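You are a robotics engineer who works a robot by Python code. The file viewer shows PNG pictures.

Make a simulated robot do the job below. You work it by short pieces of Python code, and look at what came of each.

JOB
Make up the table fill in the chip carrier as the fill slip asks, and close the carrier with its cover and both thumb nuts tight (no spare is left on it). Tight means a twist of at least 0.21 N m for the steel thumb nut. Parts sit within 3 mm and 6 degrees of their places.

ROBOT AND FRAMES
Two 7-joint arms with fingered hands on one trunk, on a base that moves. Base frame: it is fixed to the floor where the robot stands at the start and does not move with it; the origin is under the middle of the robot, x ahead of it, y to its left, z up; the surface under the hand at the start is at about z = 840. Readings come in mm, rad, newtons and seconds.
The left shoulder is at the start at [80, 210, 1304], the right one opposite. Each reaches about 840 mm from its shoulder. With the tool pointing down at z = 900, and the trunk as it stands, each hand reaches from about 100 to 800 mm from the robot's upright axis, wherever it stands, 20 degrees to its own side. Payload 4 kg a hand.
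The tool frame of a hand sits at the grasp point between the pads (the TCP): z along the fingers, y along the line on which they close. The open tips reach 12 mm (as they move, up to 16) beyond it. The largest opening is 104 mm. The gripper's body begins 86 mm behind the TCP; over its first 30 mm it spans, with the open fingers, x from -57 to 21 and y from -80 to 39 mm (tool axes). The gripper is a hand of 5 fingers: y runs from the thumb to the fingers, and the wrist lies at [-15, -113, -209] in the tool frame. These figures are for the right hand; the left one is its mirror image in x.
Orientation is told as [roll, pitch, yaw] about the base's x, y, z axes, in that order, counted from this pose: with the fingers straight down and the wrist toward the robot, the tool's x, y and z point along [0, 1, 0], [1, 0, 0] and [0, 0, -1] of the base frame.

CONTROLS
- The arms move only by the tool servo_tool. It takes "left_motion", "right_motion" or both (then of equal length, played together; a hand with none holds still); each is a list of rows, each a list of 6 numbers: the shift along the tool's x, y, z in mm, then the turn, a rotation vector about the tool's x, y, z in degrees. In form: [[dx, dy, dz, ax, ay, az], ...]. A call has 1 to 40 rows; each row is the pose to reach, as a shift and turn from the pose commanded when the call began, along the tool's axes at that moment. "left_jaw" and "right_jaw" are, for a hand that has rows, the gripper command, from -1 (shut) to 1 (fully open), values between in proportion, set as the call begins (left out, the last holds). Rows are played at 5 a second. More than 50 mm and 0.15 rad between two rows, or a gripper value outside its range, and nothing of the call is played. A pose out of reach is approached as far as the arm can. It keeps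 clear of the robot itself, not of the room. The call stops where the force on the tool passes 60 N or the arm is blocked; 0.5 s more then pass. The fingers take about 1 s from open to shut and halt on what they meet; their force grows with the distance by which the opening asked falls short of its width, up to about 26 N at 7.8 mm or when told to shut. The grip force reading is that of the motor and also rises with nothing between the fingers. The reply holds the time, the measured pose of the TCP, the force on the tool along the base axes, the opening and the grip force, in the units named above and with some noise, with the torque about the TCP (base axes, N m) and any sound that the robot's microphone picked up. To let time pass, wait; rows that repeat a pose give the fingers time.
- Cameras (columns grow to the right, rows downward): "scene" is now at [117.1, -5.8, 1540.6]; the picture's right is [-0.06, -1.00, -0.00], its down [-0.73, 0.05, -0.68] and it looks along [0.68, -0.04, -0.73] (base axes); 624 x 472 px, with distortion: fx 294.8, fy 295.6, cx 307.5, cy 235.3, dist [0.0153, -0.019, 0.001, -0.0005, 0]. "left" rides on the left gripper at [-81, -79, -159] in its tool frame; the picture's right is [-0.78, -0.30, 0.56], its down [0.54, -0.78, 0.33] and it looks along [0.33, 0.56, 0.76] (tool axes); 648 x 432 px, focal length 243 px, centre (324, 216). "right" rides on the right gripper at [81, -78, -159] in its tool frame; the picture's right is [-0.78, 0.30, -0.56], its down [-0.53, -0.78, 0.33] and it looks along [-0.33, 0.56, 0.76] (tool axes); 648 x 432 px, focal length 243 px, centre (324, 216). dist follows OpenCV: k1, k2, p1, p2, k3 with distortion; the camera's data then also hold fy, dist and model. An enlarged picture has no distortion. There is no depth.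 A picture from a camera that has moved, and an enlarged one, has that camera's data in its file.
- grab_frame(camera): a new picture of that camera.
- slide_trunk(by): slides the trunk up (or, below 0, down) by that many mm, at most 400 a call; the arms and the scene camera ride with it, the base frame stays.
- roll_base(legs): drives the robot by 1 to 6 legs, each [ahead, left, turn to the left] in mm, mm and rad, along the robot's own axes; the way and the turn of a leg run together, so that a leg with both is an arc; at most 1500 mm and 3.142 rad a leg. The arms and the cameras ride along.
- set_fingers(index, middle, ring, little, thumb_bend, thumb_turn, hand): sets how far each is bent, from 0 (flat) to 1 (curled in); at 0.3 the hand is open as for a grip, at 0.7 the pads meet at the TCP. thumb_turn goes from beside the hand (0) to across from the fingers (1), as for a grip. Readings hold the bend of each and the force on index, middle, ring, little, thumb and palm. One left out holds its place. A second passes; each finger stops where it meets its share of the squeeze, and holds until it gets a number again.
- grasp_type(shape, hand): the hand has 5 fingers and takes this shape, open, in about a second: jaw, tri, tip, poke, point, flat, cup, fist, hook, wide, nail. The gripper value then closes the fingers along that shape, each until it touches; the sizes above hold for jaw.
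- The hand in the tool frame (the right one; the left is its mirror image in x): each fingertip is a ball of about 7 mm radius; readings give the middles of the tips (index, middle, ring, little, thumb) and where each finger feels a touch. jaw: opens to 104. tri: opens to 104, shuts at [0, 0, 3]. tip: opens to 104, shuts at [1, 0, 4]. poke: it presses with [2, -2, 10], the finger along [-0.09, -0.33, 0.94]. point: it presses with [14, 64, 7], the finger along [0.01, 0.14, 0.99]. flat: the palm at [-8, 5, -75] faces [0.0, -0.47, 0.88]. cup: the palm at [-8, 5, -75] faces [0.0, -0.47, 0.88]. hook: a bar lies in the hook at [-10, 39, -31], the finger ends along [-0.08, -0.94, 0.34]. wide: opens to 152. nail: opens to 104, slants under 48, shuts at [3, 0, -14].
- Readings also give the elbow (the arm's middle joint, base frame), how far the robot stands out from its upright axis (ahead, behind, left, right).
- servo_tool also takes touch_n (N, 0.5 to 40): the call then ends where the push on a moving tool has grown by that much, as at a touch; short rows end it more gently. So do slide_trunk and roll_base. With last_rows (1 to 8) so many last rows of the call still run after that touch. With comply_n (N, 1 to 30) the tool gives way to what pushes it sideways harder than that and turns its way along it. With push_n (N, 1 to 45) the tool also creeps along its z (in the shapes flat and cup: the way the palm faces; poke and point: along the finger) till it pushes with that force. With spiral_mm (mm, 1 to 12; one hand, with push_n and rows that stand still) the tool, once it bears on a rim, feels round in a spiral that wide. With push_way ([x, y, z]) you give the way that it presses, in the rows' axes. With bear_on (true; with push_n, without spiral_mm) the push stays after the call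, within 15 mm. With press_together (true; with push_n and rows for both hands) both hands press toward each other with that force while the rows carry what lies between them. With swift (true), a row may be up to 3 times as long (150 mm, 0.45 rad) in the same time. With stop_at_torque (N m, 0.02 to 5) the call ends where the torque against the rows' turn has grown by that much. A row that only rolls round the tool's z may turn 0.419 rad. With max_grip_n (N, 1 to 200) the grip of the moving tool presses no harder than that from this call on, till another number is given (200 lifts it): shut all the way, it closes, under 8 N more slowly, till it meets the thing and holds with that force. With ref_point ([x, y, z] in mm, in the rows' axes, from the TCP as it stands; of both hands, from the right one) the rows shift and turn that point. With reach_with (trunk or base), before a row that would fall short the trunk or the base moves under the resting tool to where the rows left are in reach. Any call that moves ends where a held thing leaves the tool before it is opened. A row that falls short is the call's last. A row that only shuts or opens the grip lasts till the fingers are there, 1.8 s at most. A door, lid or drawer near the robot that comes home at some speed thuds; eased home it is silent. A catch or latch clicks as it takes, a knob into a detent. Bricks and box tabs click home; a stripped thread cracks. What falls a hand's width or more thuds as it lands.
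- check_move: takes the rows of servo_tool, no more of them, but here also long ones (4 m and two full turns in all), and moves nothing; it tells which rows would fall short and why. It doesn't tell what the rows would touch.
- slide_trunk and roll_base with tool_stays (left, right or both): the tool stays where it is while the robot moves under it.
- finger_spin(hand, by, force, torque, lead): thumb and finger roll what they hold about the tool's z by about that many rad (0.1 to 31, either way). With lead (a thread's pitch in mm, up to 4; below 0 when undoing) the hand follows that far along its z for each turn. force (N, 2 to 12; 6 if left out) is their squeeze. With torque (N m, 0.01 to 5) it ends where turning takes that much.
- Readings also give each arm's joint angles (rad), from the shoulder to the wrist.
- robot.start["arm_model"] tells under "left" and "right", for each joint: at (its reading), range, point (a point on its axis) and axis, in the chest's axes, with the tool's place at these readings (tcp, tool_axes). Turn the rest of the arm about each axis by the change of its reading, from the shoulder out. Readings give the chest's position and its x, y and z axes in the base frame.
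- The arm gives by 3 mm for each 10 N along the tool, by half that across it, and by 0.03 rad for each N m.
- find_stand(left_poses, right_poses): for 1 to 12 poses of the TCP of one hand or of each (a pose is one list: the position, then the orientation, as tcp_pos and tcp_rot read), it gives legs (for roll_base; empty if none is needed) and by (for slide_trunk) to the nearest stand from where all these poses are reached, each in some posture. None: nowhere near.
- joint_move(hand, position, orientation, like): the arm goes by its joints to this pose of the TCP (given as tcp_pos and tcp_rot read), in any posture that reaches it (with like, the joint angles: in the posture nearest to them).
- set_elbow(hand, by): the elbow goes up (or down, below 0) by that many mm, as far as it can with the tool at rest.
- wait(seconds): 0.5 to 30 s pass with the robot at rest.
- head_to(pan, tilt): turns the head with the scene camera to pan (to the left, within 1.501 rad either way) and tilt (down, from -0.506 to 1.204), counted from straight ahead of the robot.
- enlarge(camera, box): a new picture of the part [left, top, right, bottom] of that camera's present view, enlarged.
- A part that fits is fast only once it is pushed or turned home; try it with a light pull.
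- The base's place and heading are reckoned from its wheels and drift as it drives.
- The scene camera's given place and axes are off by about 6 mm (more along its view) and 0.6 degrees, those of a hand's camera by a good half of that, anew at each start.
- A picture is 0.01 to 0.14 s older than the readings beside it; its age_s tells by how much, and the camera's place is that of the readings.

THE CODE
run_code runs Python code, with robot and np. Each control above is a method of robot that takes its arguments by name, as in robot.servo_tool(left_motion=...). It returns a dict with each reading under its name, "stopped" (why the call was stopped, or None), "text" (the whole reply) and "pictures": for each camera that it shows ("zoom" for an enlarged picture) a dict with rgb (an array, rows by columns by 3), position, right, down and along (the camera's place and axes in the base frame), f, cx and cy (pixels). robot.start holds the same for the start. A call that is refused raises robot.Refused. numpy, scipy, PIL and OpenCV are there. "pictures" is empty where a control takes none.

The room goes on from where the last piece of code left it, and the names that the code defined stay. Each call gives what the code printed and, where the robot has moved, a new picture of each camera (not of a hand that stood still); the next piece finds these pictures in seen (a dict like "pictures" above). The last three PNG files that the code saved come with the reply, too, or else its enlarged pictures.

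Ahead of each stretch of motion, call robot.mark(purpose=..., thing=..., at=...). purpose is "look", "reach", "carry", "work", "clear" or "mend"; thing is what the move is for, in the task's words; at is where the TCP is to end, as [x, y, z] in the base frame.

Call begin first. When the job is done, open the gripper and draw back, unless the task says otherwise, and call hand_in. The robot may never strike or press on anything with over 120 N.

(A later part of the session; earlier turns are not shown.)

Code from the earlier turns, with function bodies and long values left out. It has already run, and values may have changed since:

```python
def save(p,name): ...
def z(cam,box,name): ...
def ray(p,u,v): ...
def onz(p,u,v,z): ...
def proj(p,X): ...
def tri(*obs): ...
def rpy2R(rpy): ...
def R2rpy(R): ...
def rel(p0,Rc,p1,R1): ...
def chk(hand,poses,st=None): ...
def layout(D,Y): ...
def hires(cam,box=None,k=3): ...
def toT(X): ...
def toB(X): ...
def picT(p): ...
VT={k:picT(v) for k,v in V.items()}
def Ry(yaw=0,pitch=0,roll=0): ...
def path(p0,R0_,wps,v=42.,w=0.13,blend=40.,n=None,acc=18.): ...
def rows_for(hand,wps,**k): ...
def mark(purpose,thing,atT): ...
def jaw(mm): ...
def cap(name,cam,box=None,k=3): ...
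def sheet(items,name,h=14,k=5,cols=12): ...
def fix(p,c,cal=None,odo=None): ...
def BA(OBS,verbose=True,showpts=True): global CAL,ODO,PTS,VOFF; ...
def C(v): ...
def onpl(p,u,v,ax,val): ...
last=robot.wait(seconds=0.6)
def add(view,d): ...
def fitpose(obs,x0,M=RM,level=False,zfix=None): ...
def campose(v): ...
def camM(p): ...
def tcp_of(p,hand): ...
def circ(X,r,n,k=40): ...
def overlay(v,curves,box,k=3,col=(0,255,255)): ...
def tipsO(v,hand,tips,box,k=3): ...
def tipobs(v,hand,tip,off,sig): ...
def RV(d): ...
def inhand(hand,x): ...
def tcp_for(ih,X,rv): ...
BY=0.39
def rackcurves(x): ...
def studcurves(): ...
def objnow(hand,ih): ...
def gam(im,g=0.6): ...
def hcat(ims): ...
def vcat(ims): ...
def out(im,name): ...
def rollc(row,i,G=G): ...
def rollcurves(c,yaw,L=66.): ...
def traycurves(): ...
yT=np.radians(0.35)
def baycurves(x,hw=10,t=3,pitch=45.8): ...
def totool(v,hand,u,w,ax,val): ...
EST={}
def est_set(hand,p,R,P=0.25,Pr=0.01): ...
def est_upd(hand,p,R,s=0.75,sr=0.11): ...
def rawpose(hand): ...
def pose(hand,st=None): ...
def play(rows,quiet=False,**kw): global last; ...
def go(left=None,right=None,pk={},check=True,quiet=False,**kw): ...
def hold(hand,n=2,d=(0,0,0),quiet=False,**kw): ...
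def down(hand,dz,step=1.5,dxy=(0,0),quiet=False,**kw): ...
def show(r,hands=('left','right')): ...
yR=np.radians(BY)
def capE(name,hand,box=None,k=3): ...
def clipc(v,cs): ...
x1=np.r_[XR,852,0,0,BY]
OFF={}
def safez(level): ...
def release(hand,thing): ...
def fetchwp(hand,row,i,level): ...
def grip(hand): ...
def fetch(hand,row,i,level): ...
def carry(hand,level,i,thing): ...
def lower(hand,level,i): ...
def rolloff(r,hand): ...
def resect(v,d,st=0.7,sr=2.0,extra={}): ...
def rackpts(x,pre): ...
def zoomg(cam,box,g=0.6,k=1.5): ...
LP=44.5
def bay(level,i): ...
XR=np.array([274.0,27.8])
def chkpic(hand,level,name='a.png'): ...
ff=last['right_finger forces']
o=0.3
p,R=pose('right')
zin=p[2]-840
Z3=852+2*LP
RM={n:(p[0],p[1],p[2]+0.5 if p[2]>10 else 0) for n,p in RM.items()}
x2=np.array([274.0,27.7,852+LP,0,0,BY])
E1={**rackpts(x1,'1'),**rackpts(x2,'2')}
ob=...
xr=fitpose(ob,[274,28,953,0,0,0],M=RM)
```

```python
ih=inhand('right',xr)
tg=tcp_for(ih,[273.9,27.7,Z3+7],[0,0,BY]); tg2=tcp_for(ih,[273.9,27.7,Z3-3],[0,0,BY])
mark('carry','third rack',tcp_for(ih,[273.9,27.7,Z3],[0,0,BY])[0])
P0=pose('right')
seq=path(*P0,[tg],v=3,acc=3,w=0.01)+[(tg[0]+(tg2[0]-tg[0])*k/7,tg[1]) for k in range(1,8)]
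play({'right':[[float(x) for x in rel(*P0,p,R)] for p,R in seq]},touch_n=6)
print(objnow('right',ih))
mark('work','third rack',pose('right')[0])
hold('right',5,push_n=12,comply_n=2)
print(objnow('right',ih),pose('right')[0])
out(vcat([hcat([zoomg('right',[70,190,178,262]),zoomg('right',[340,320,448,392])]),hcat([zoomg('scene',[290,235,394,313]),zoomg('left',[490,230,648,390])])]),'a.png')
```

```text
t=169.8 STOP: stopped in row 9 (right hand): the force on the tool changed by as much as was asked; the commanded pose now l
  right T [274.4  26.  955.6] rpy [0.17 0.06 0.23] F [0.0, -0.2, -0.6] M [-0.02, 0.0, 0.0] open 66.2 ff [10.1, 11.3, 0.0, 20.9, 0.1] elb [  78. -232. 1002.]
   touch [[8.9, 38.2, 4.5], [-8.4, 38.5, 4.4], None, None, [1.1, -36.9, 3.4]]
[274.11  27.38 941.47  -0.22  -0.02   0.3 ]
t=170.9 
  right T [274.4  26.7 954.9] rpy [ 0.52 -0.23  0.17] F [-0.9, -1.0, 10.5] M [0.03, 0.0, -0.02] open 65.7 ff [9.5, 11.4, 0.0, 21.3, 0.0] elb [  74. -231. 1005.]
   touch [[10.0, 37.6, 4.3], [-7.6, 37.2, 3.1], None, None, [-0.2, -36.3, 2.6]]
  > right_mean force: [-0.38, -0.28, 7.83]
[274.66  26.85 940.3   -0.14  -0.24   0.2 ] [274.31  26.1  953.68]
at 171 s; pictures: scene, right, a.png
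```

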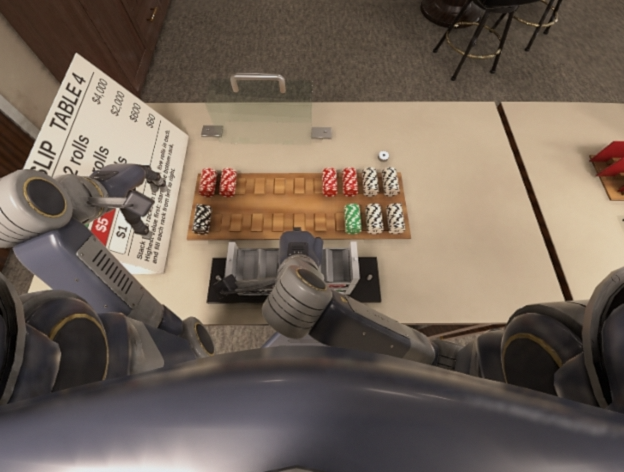

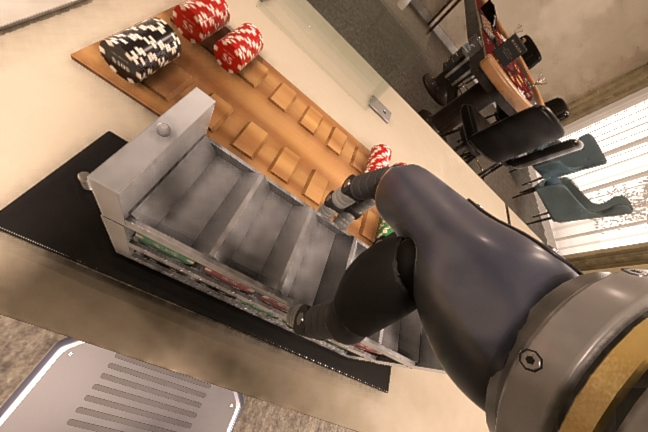

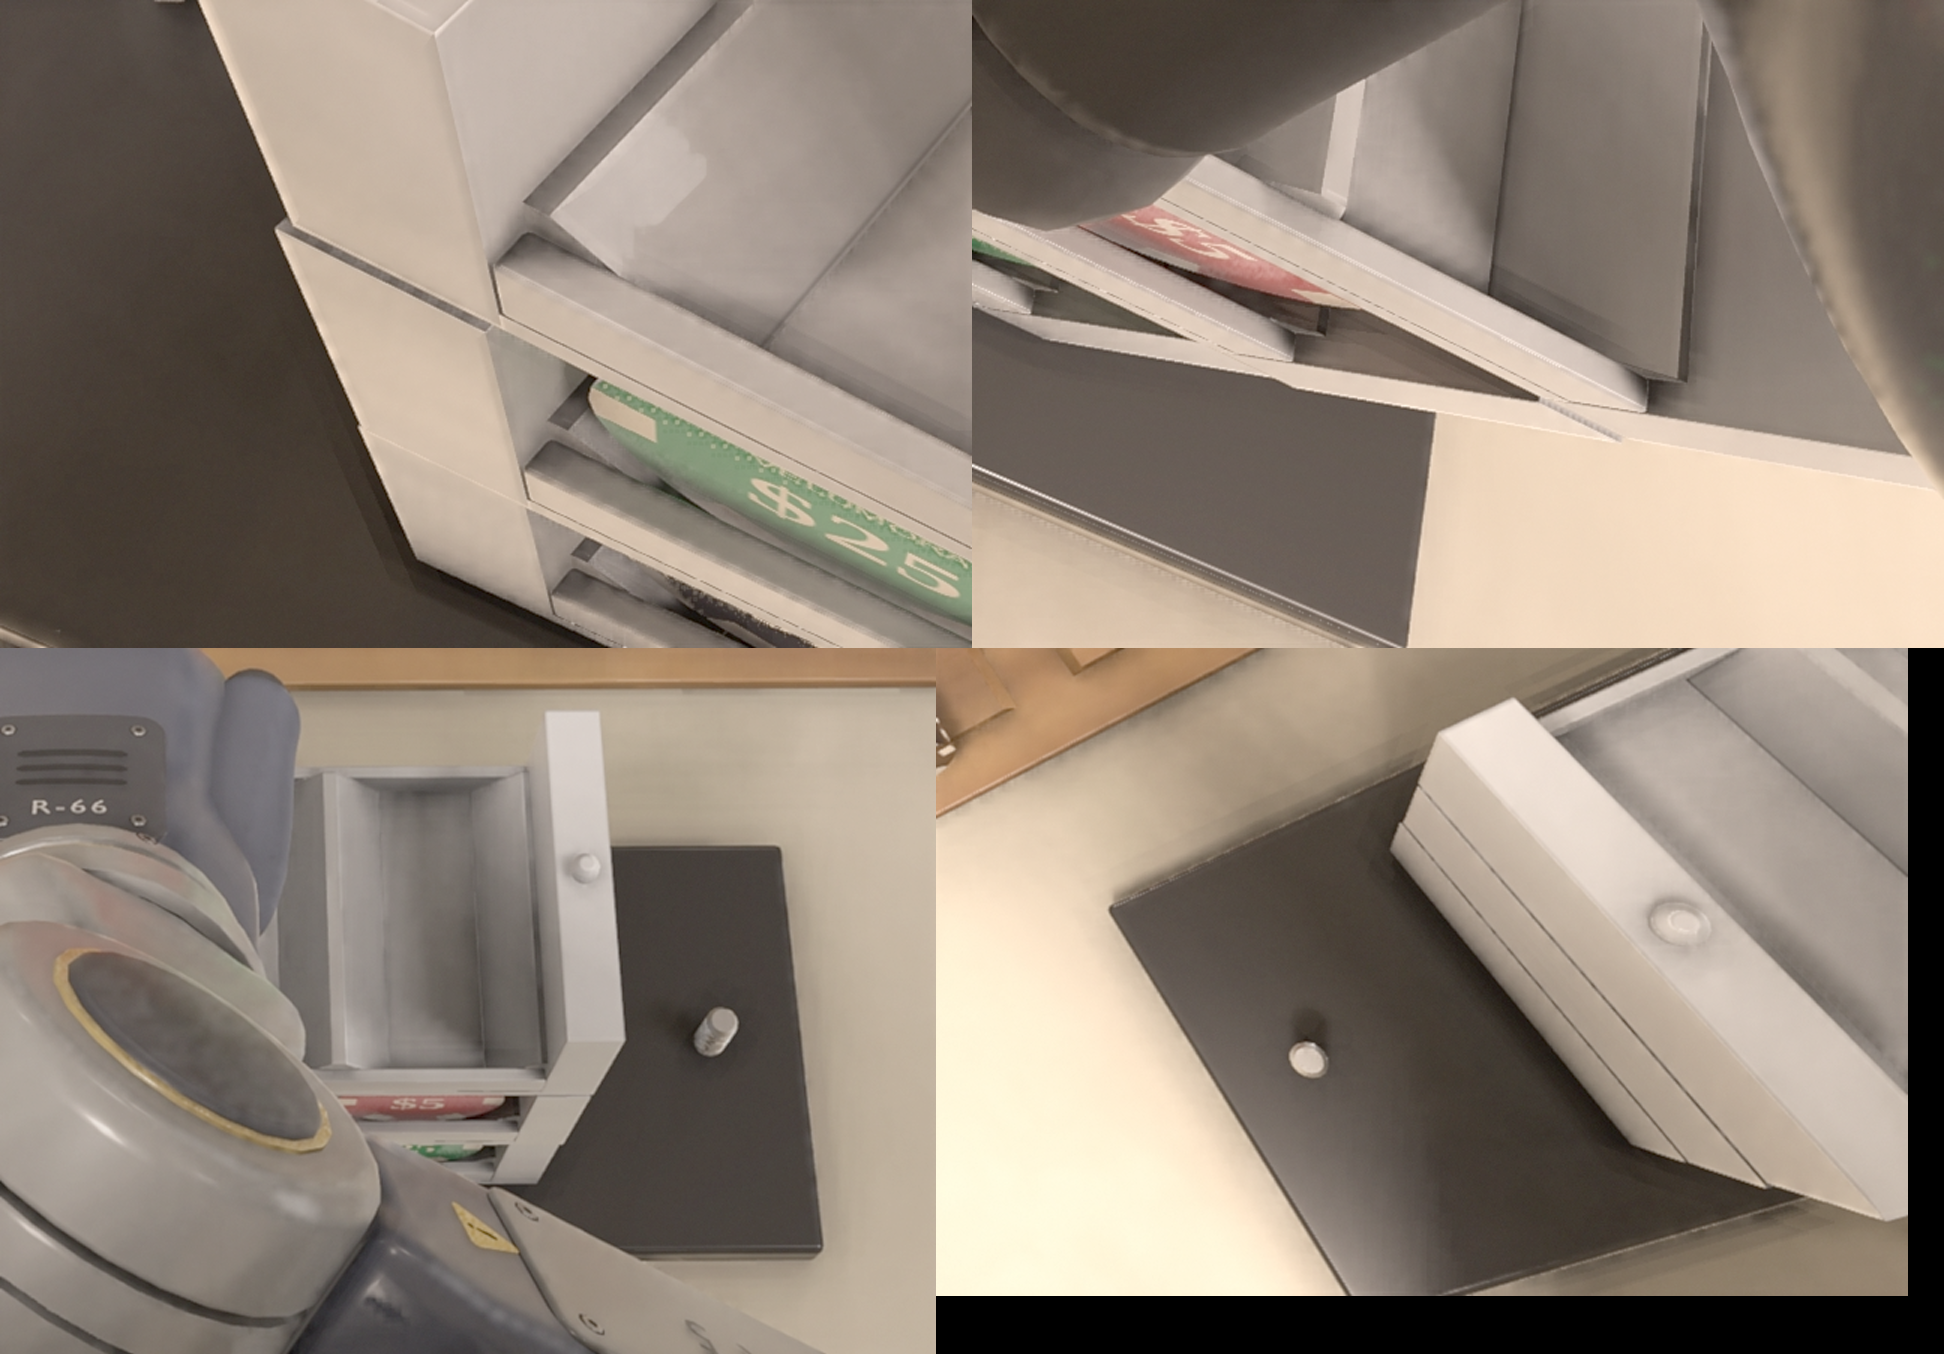

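```python
XR=np.array([274.7,27.4])
p,R=pose('right'); mark('clear','third rack',p+[0,0,72])
hold('right',3,(0,0,-2.5),right_jaw=jaw(90),quiet=True)
def trunk(by):
    global last
    last=robot.slide_trunk(by=by)
    for h in ('left','right'):
        e=EST[h]; e['p']=e['p']+[0,0,by]; e['P']=e['P']+np.array([0.5,0.5,4]); e['Pr']=e['Pr']+0.01; est_upd(h,*pose(h,last),s=1.1,sr=0.15)
    show(last); print(last['chest position'])
trunk(70)
p,R=pose('right'); cl=rollc(1,1); cr=rollc(0,9)
mark('reach','$5 roll',[cl[0]-1,cl[1],869.5])
go(right=[([p[0]+60,-130,1025],R,60),([cr[0]-1,cr[1],975],Ry(yT),40),([cr[0]-1,cr[1],869.5],Ry(yT))],left=[([cl[0]-1,cl[1],975],Ry(yT),50),([cl[0]-1,cl[1],869.5],Ry(yT))],right_jaw=jaw(82),pk=dict(v=36,acc=10))
```

```text
t=173.4 
  left T [ 350.7  281.3 1120. ] rpy [-0.11 -0.17 -0.17] F [-0.7, 0.0, -0.5] M [0.01, 0.02, -0.01] open 82.7 ff [0.0, 0.0, 0.0, 0.0, 0.0] elb [ 107.  205. 1073.]
  right T [ 272.8   25.9 1021.6] rpy [0.17 0.   0.23] F [-0.7, -0.3, 0.4] M [-0.01, -0.03, -0.01] open 88.8 ff [0.1, 0.0, 0.1, 0.0, 0.0] elb [  73. -232. 1074.]
[315.0, 29.6, 1372.1]
t=176.7 
  left T [530.6 207.6 869.7] rpy [-0.17 -0.23  0.23] F [0.8, 0.7, -0.1] M [0.03, 0.01, 0.0] open 82.7 ff [0.1, 0.1, 0.0, 0.1, 0.1] elb [ 116.  205. 1072.]
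  right T [ 422.6 -223.6  868.8] rpy [0.17 0.   0.23] F [-0.2, -0.2, -0.5] M [0.01, 0.03, -0.03] open 79.8 ff [0.1, 0.0, 0.1, 0.0, 0.0] elb [  11. -193. 1080.]
at 177 s; pictures: scene, right, left
```

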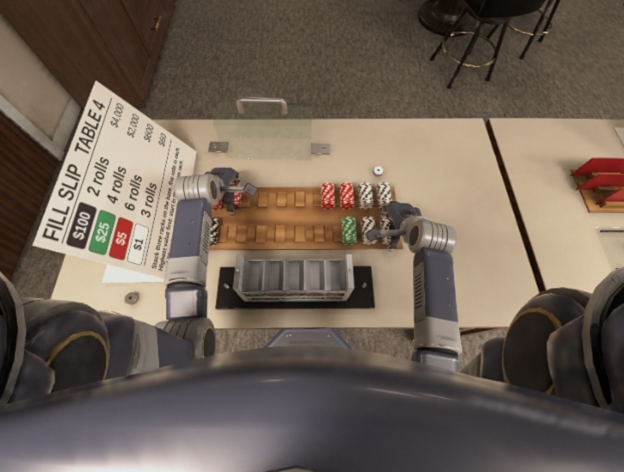

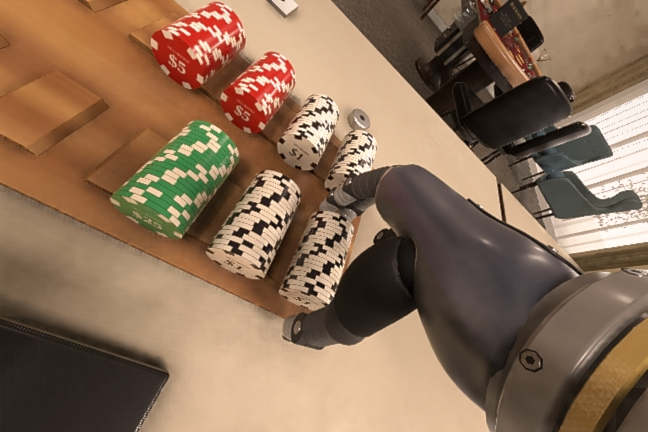

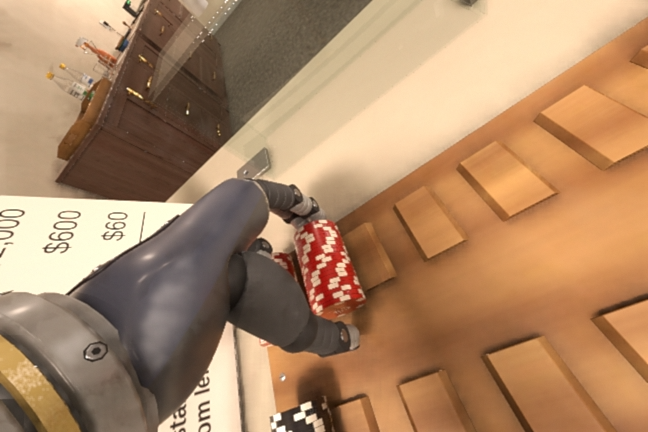

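```python
capE('l18','left',[130,0,520,200],3); cap('s18','scene',[190,80,350,170],5)
grip('left'); OFF['left'][0]+=0.4; carry('left',2,0,'$5 roll'); chkpic('left',2)
save(VT['l18'],'b.png'); save(VT['s18'],'c.png')
```

```text
grip [529.8 208.1 869.3] off -0.7 len 65.8 ff [8.1, 7.9, 0.1, 0.0, 15.2, 0.0]
hover [274.5 119.3 982.5] off [-0.3 -1. ] roll-bay [-0.3 -0.1 14.7] F [0.2, -0.2, -2.4] elb [ -93.  283. 1139.]
at 182 s; pictures: scene, left, a.png, b.png, c.png
```

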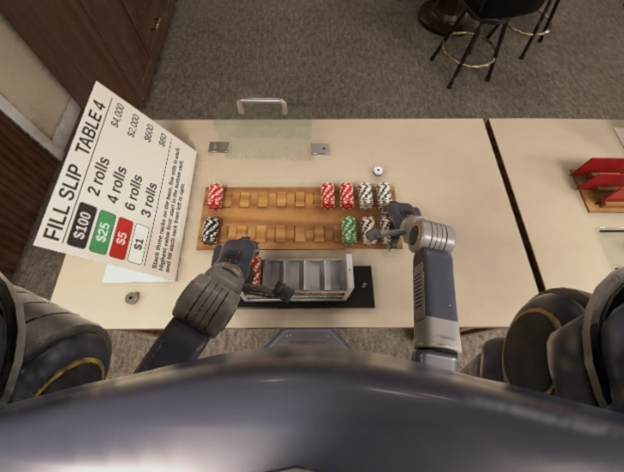

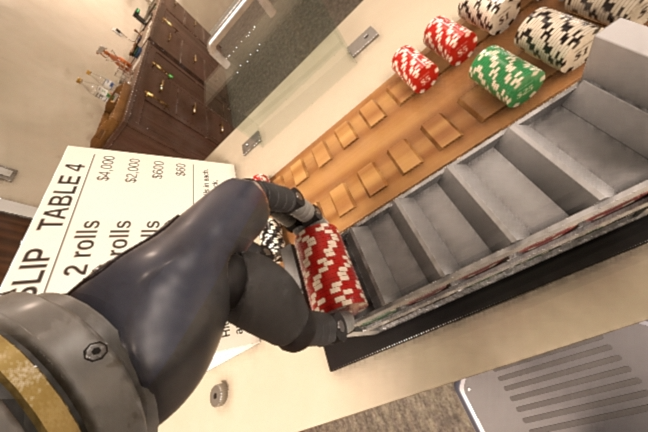

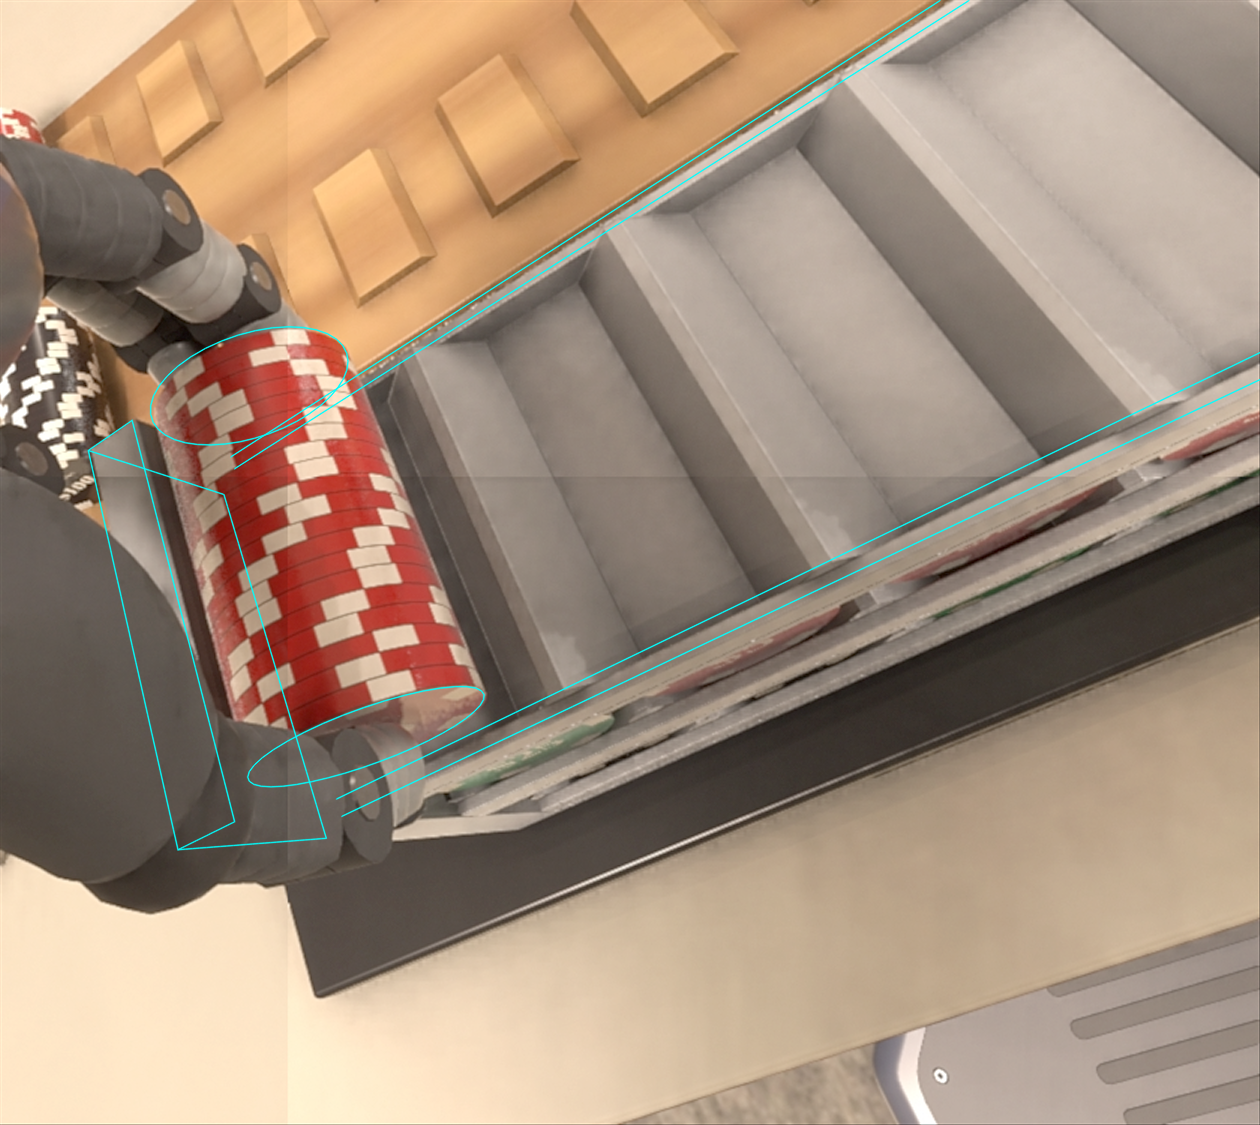

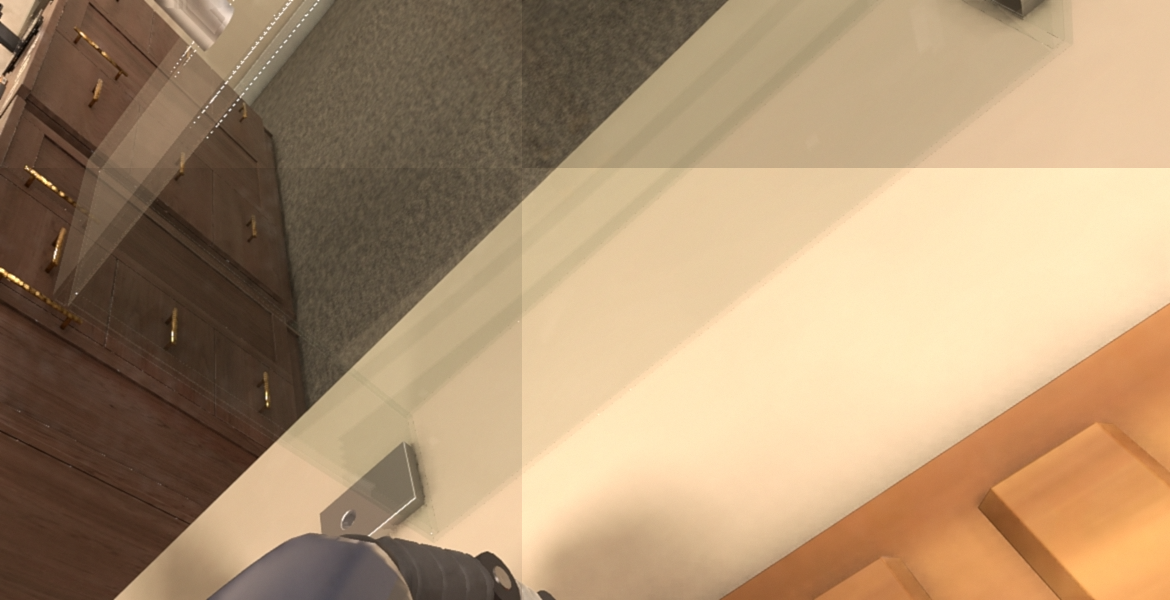

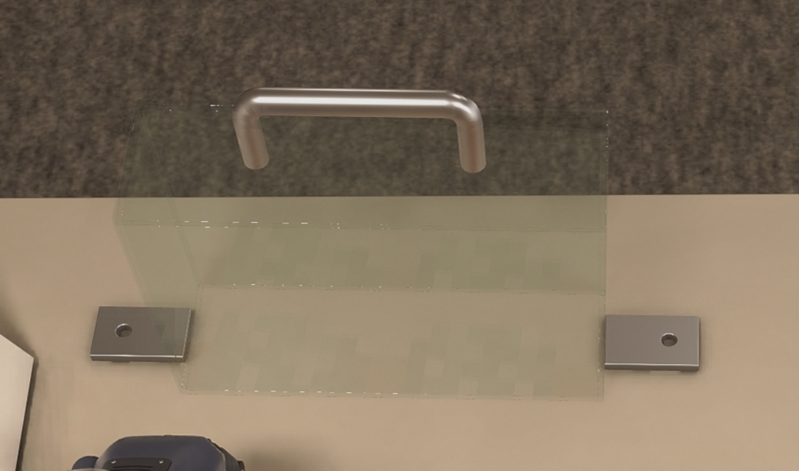

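```python
dz=lower('left',2,0)
if dz<2.5:
    release('left','$5 roll'); fetch('left',1,0,2); print(toT(last['left_elbow'])); OFF['left'][0]+=0.3; carry('left',2,1,'$5 roll'); chkpic('left',2)
```

```text
down [275.7 119.2 969.3] above seat 1.5 F [-0.5, -0.1, -1.7] stop
grip [529.9 262.4 868.7] off 0.2 len 65.8 ff [7.5, 7.0, 0.1, 0.0, 14.5, 0.0]
[ 122.4   199.71 1078.1 ]
hover [273.6  72.8 981.3] off [0.5 0.4] roll-bay [-0.3 -0.6 13.5] F [-0.1, 0.3, -2.1] elb [ -47.  295. 1115.]
at 195 s; pictures: scene, left, a.png
```

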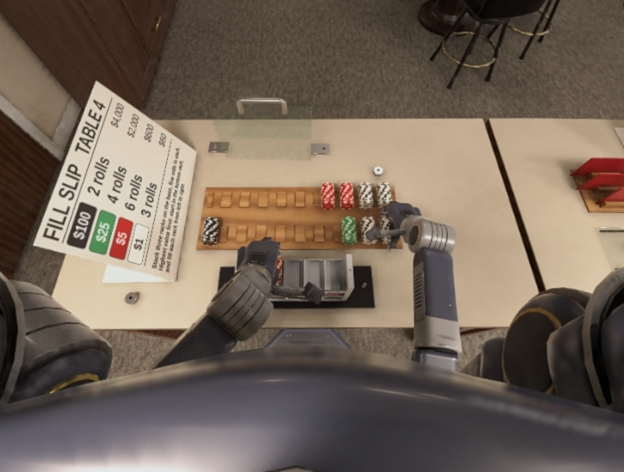

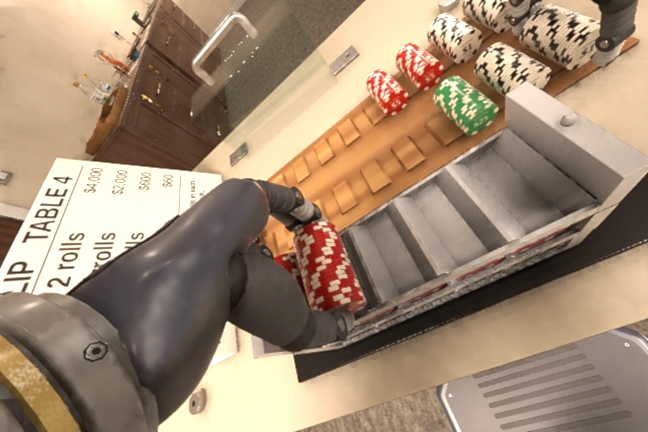

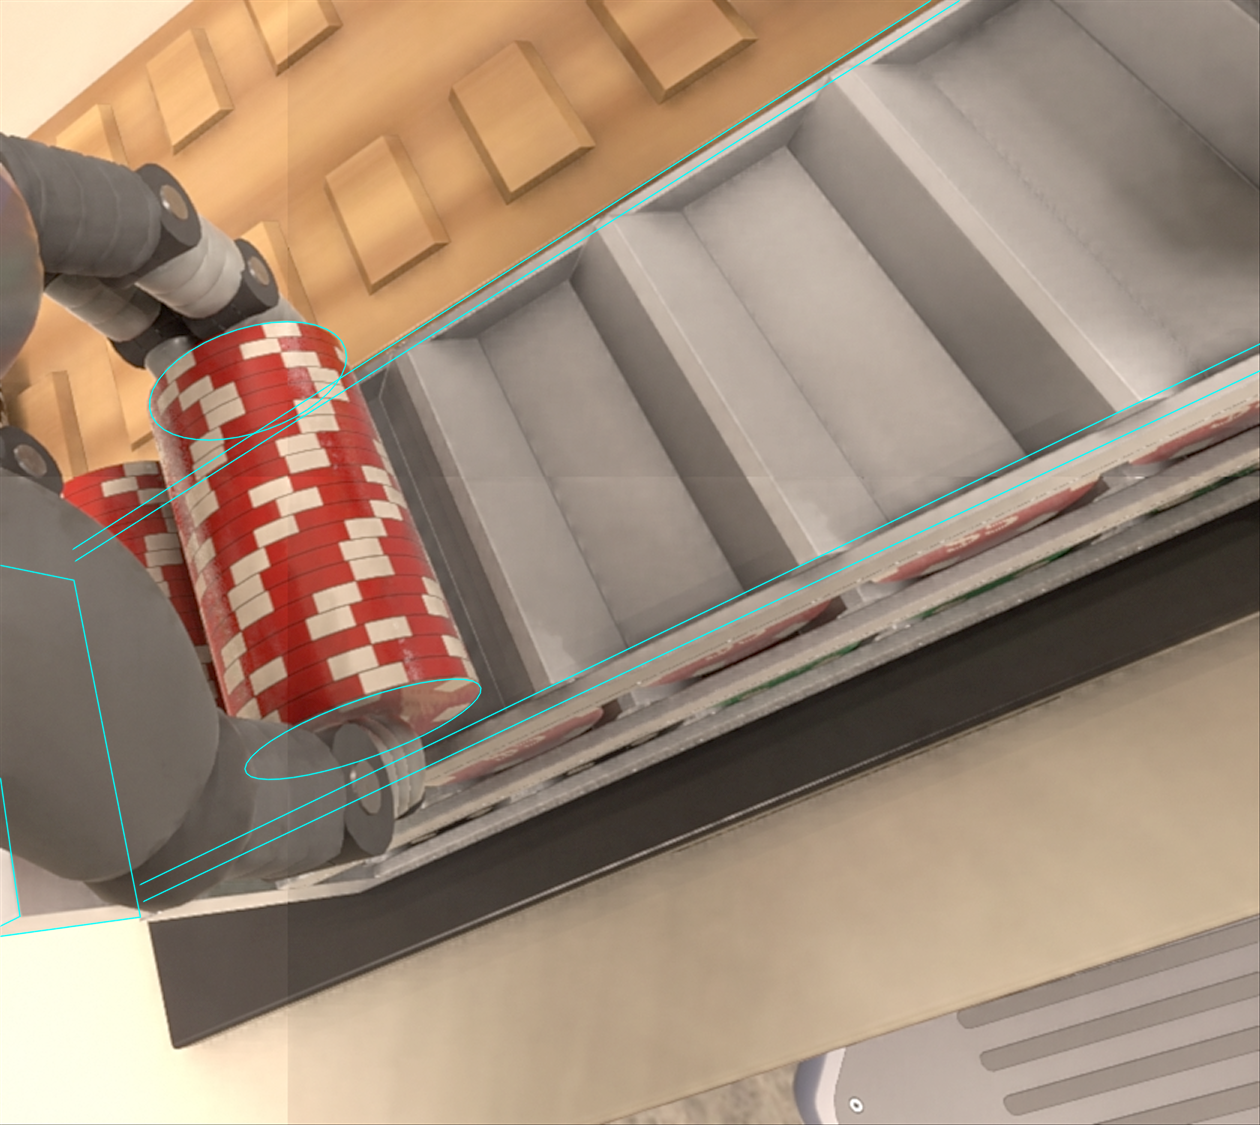

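```python
dz=lower('left',2,1)
if dz<2.5: release('left','$5 roll')
print('tabs',onz(C('s18'),123,330,845.7),onz(C('s18'),669,340,845.7),onz(C('l18'),348,519,845.7),PTS['tabL'],PTS['tabR'])
print('feet',tri((C('s18'),257,160),(C('l1'),356,451),(C('s2'),531,97)),tri((C('s18'),473,163),(C('l1'),542,299),(C('s2'),672,99)))
print('bar',onpl(C('s18'),355,102,0,726.4),onpl(C('l1'),418,322,0,726.4),onpl(C('s2'),598,57,0,726.4))
print('bar edges',onpl(C('s18'),355,88,0,726.4),onpl(C('s18'),355,117,0,726.4))
print('bottom corners',[onz(C('s18'),u,v,840) for u,v in [(182,391),(603,401),(203,286),(604,296)]])
print('top',[onpl(C('s18'),u,v,0,x) for u,v,x in [(114,221,684),(606,231,677),(608,108,769)]])
print('tab corners',[onz(C('s18'),u,v,845.7) for u,v in [(605,315),(699,317),(700,366),(605,364),(99,307),(195,309),(90,356)]])
```

```text
down [274.   73.3 967.2] above seat -0.0 F [0.5, -1.0, -0.7] stop
tabs [729.86 294.09 845.7 ] [721.86 -55.47 845.7 ] [730.09 293.48 845.7 ] [730.51 294.39 845.69] [722.35 -55.61 845.7 ]
feet (array([720. , 176.9, 994.9]), [0.3, 1.0, 0.9]) (array([714.5,  58.8, 997.5]), [0.1, 0.1, 0.2])
bar [ 726.4   119.14 1027.44] [ 726.4  109.7 1024.1] [ 726.4   116.93 1027.46]
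bar edges [ 726.4   117.86 1036.36] [ 726.4   120.55 1017.66]
bottom corners [array([686.25, 252.95, 840.  ]), array([678.51, -13.2 , 840.  ]), array([770.92, 248.47, 840.  ]), array([762.61, -14.23, 840.  ])]
top [array([684.  , 252.58, 986.83]), array([677.  , -13.32, 986.82]), array([769.  , -14.95, 985.05])]
tab corners [array([742.01, -14.71, 845.7 ]), array([740.39, -75.19, 845.7 ]), array([701.26, -74.63, 845.7 ]), array([702.83, -14.52, 845.7 ]), array([748.51, 311.92, 845.7 ]), array([746.88, 249.78, 845.7 ]), array([709.12, 312.44, 845.7 ])]
at 199 s; pictures: scene, left
```

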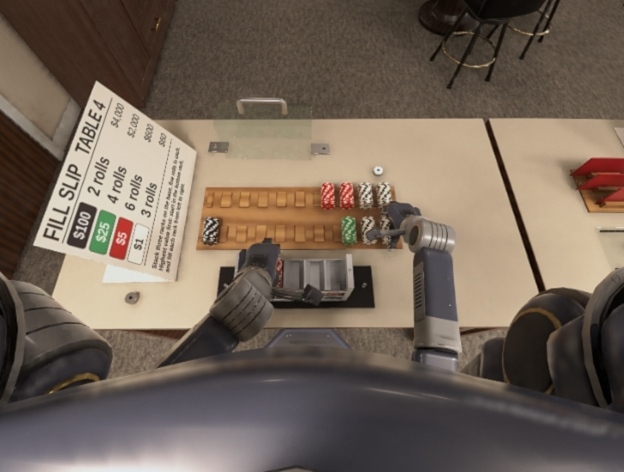

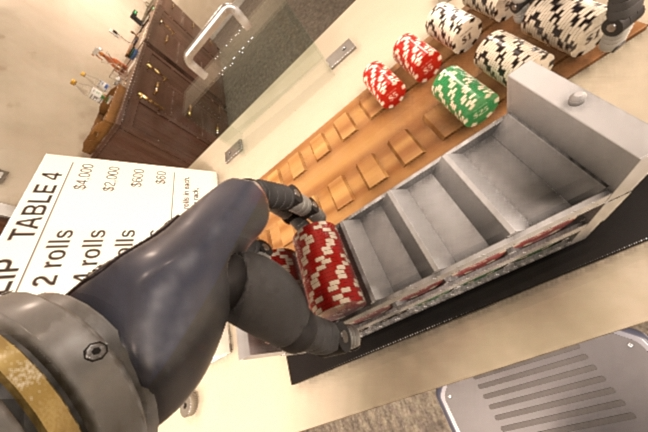

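```python
CV=np.array([726.1,119.3]); yV=np.radians(-1.32)
p,R=pose('left'); pr,Rr=pose('right')
mark('reach','cover',[*CV,1080])
go(left=[([p[0],p[1],1040],R,25),([560,110,1090],Ry(yV),80),([*CV,1080],Ry(yV))],right=[(pr,Rr)],right_jaw=-1,max_grip_n=16,pk=dict(v=38,acc=10))
OFF['right']=[rolloff(last,'right')+0.3]; OFF['rightz']=pose('right')[0][2]-865; print(OFF)
if last['right_finger forces'][4]>10:
    carry('right',2,2,'$1 roll'); chkpic('right',2)
```

```text
t=203.2 
  left T [ 725.7  119.6 1080.8] rpy [-0.17  0.11 -1.26] F [0.3, -0.3, -0.7] M [0.01, -0.03, 0.01] open 81.9 ff [0.1, 0.0, 0.1, 0.0, 0.0] elb [ 327.  175. 1202.]
  right T [ 422.5 -223.3  868.8] rpy [0.17 0.11 0.23] F [-0.4, -1.4, -0.3] M [-0.04, 0.05, 0.01] open 58.4 ff [8.7, 7.4, 0.1, 16.3, 0.1] elb [  11. -194. 1081.]
   touch [[8.7, 34.7, 4.4], [-7.4, 33.9, 3.9], None, None, [0.2, -31.9, 3.0]]
{'left': [0.5262499999999994, 0.4187500000000002], 'leftz': 3.7037755712065064, 'right': [1.3087499999999992], 'rightz': 2.7923283804992707}
hover [274.   28.1 982.1] off [1.3 0.9] roll-bay [ 0.4  0.7 14.3] F [0.2, -0.2, -2.6] elb [  40. -240. 1078.]
at 207 s; pictures: scene, right, left, a.png
```

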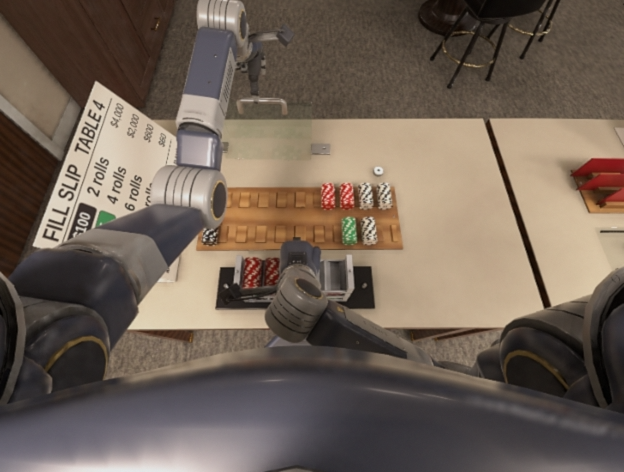

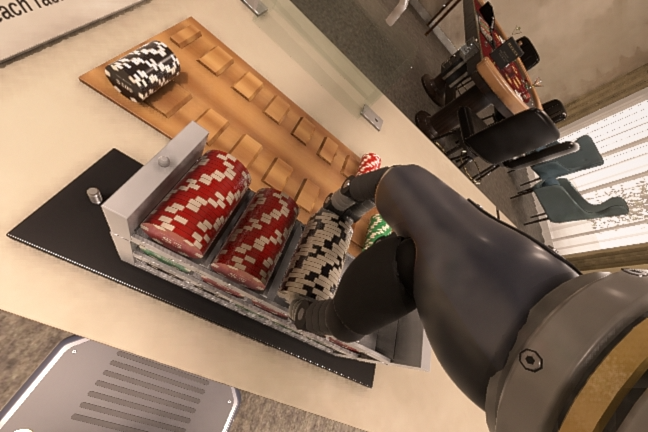

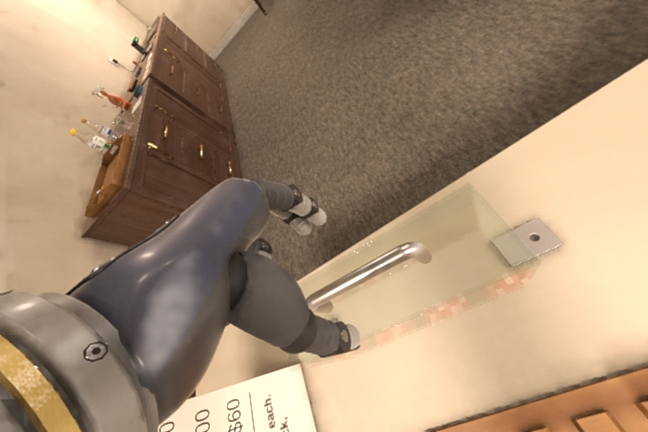

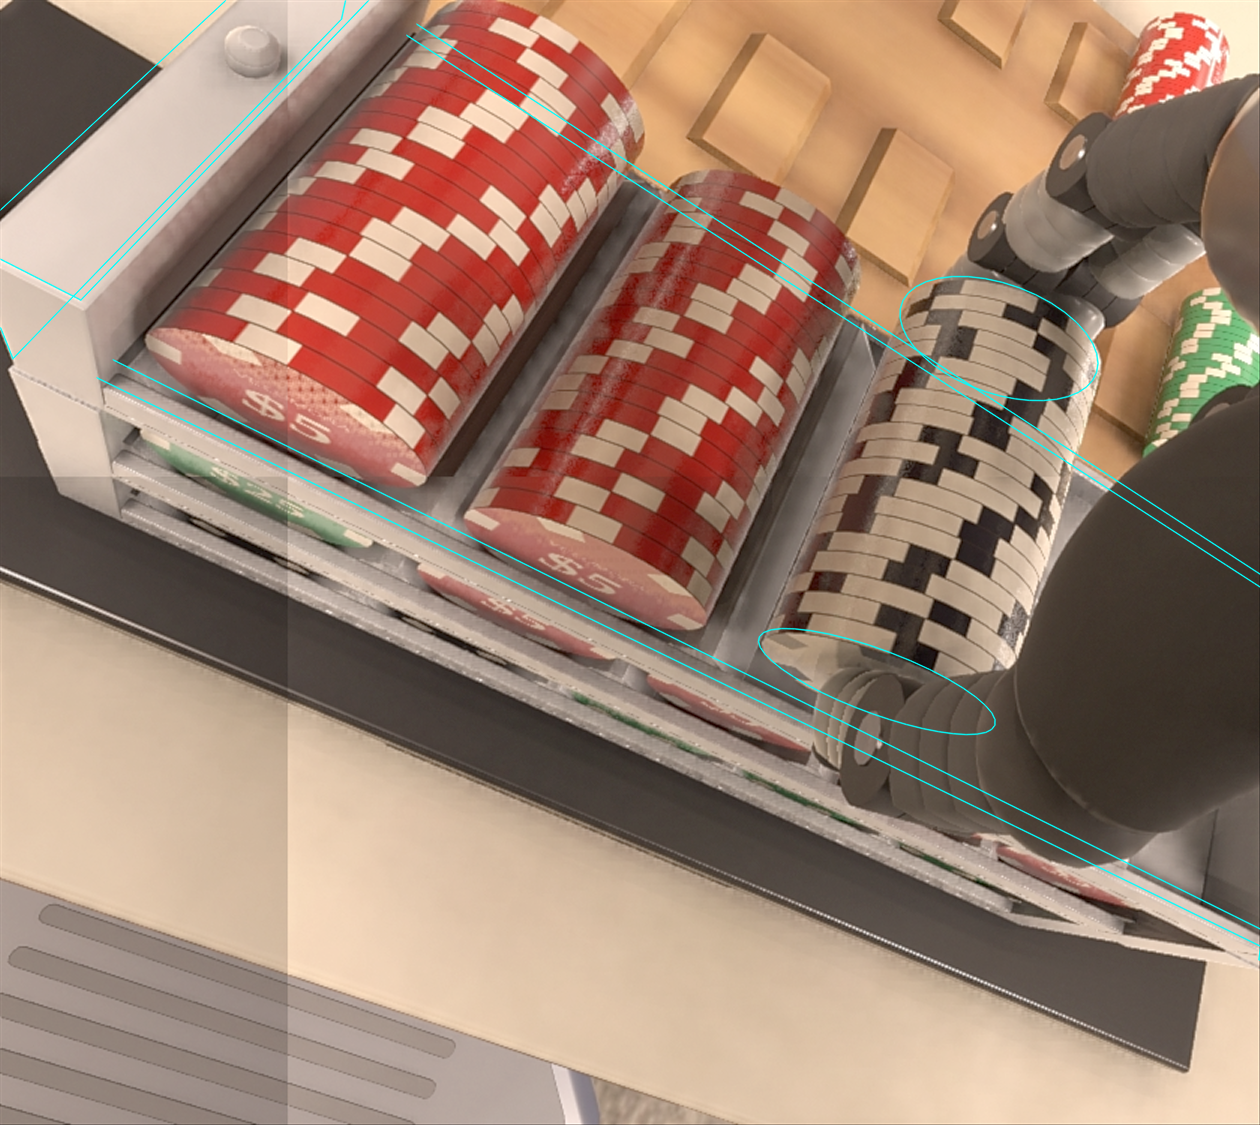

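```python
def safez(level): return 852+44.5*(level+1)+5+12+22
dz=lower('right',2,2)
if dz<2.5:
    release('right','$1 roll'); fetch('right',0,8,2); print(toT(last['right_elbow'])); OFF['right'][0]+=0.2; carry('right',2,3,'$1 roll'); chkpic('right',2)
```

```text
down [273.8  27.3 967.1] above seat 0.8 F [0.7, 0.6, -0.3] stop
grip [ 422.8 -170.4  869.7] off 0.2 len 66.1 ff [7.7, 7.7, 0.0, 0.0, 14.8, 0.0]
[   9.07 -202.44 1080.  ]
hover [274.8 -19.1 982.4] off [0.4 0.3] roll-bay [ 0.2 -0.5 14.6] F [0.3, 0.9, -3.1] elb [ -33. -249. 1096.]
at 219 s; pictures: scene, right, a.png
```

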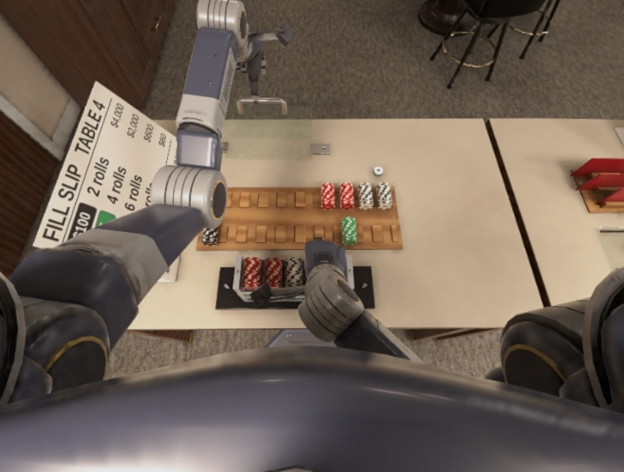

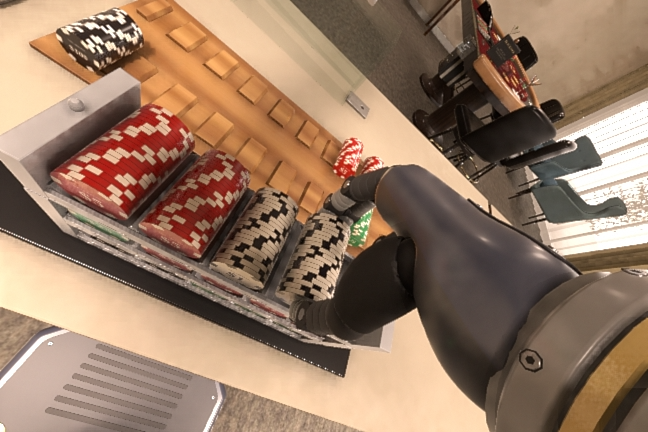

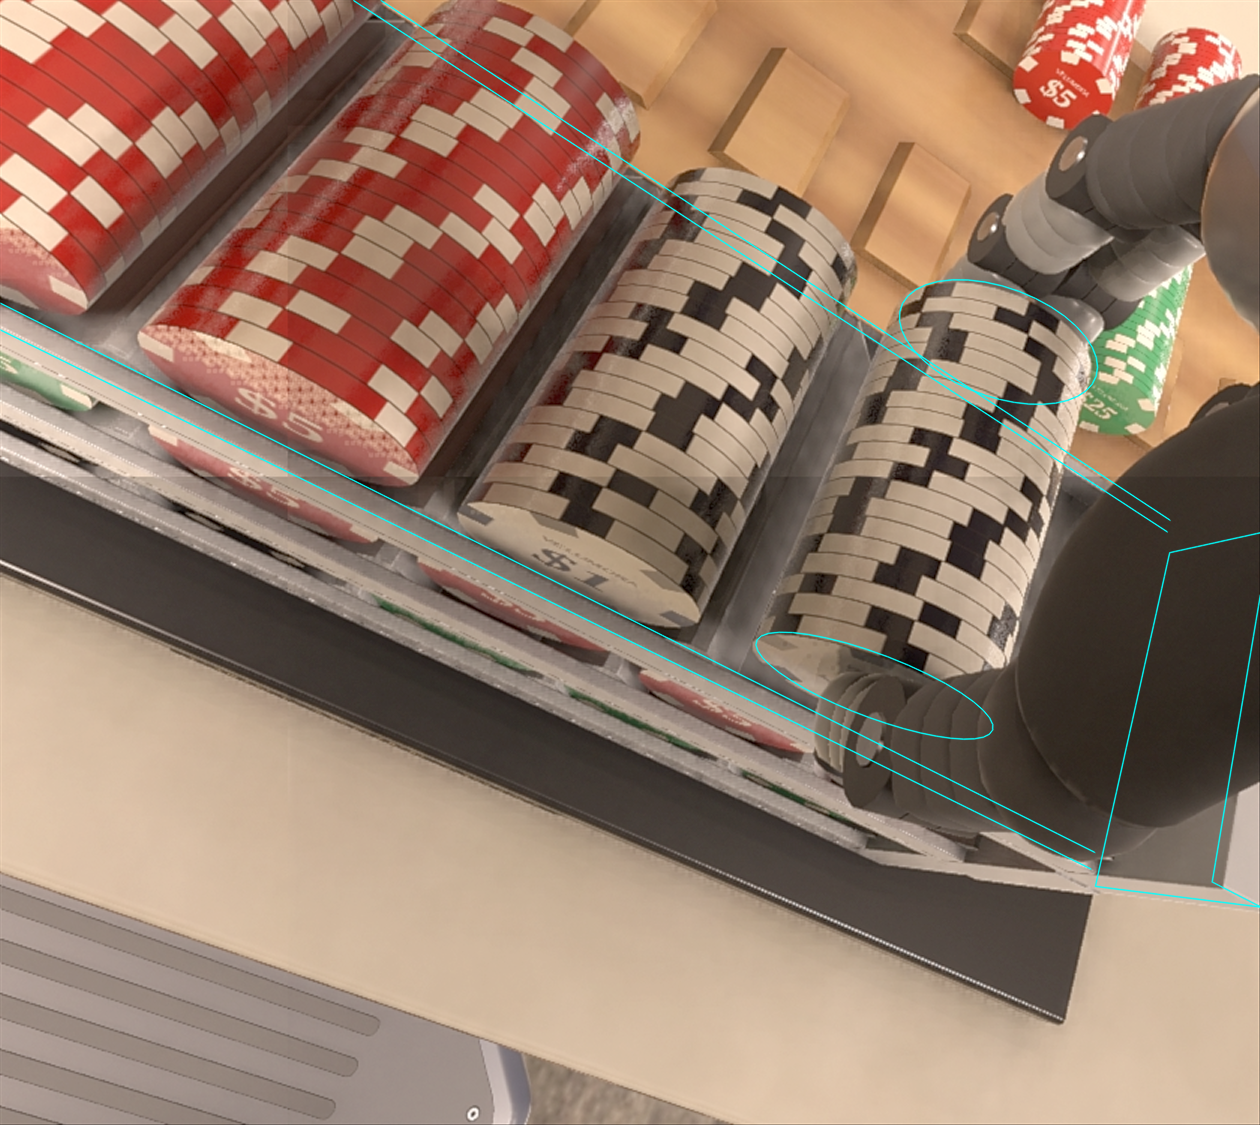

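```python
dz=lower('right',2,3)
if dz<2.5:
    release('right','$1 roll'); fetch('right',1,9,2); print(toT(last['right_elbow'])); capE('r19','right',[330,100,460,190],5); OFF['right'][0]+=0.2; carry('right',2,4,'$1 roll'); chkpic('right',2)
```

```text
down [274.3 -18.8 969.9] above seat 1.7 F [-0.2, -0.9, -1.1] stop
grip [ 532.8 -223.8  868.9] off -1.2 len 65.7 ff [6.8, 8.1, 0.1, 0.0, 14.9, 0.1]
[ 115.91 -226.75 1077.8 ]
hover [276.4 -64.  981.1] off [-1.  -1.4] roll-bay [-0.2  0.6 13.3] F [-0.1, 0.8, -1.6] elb [ -83. -244. 1122.]
at 232 s; pictures: scene, right, a.png
```

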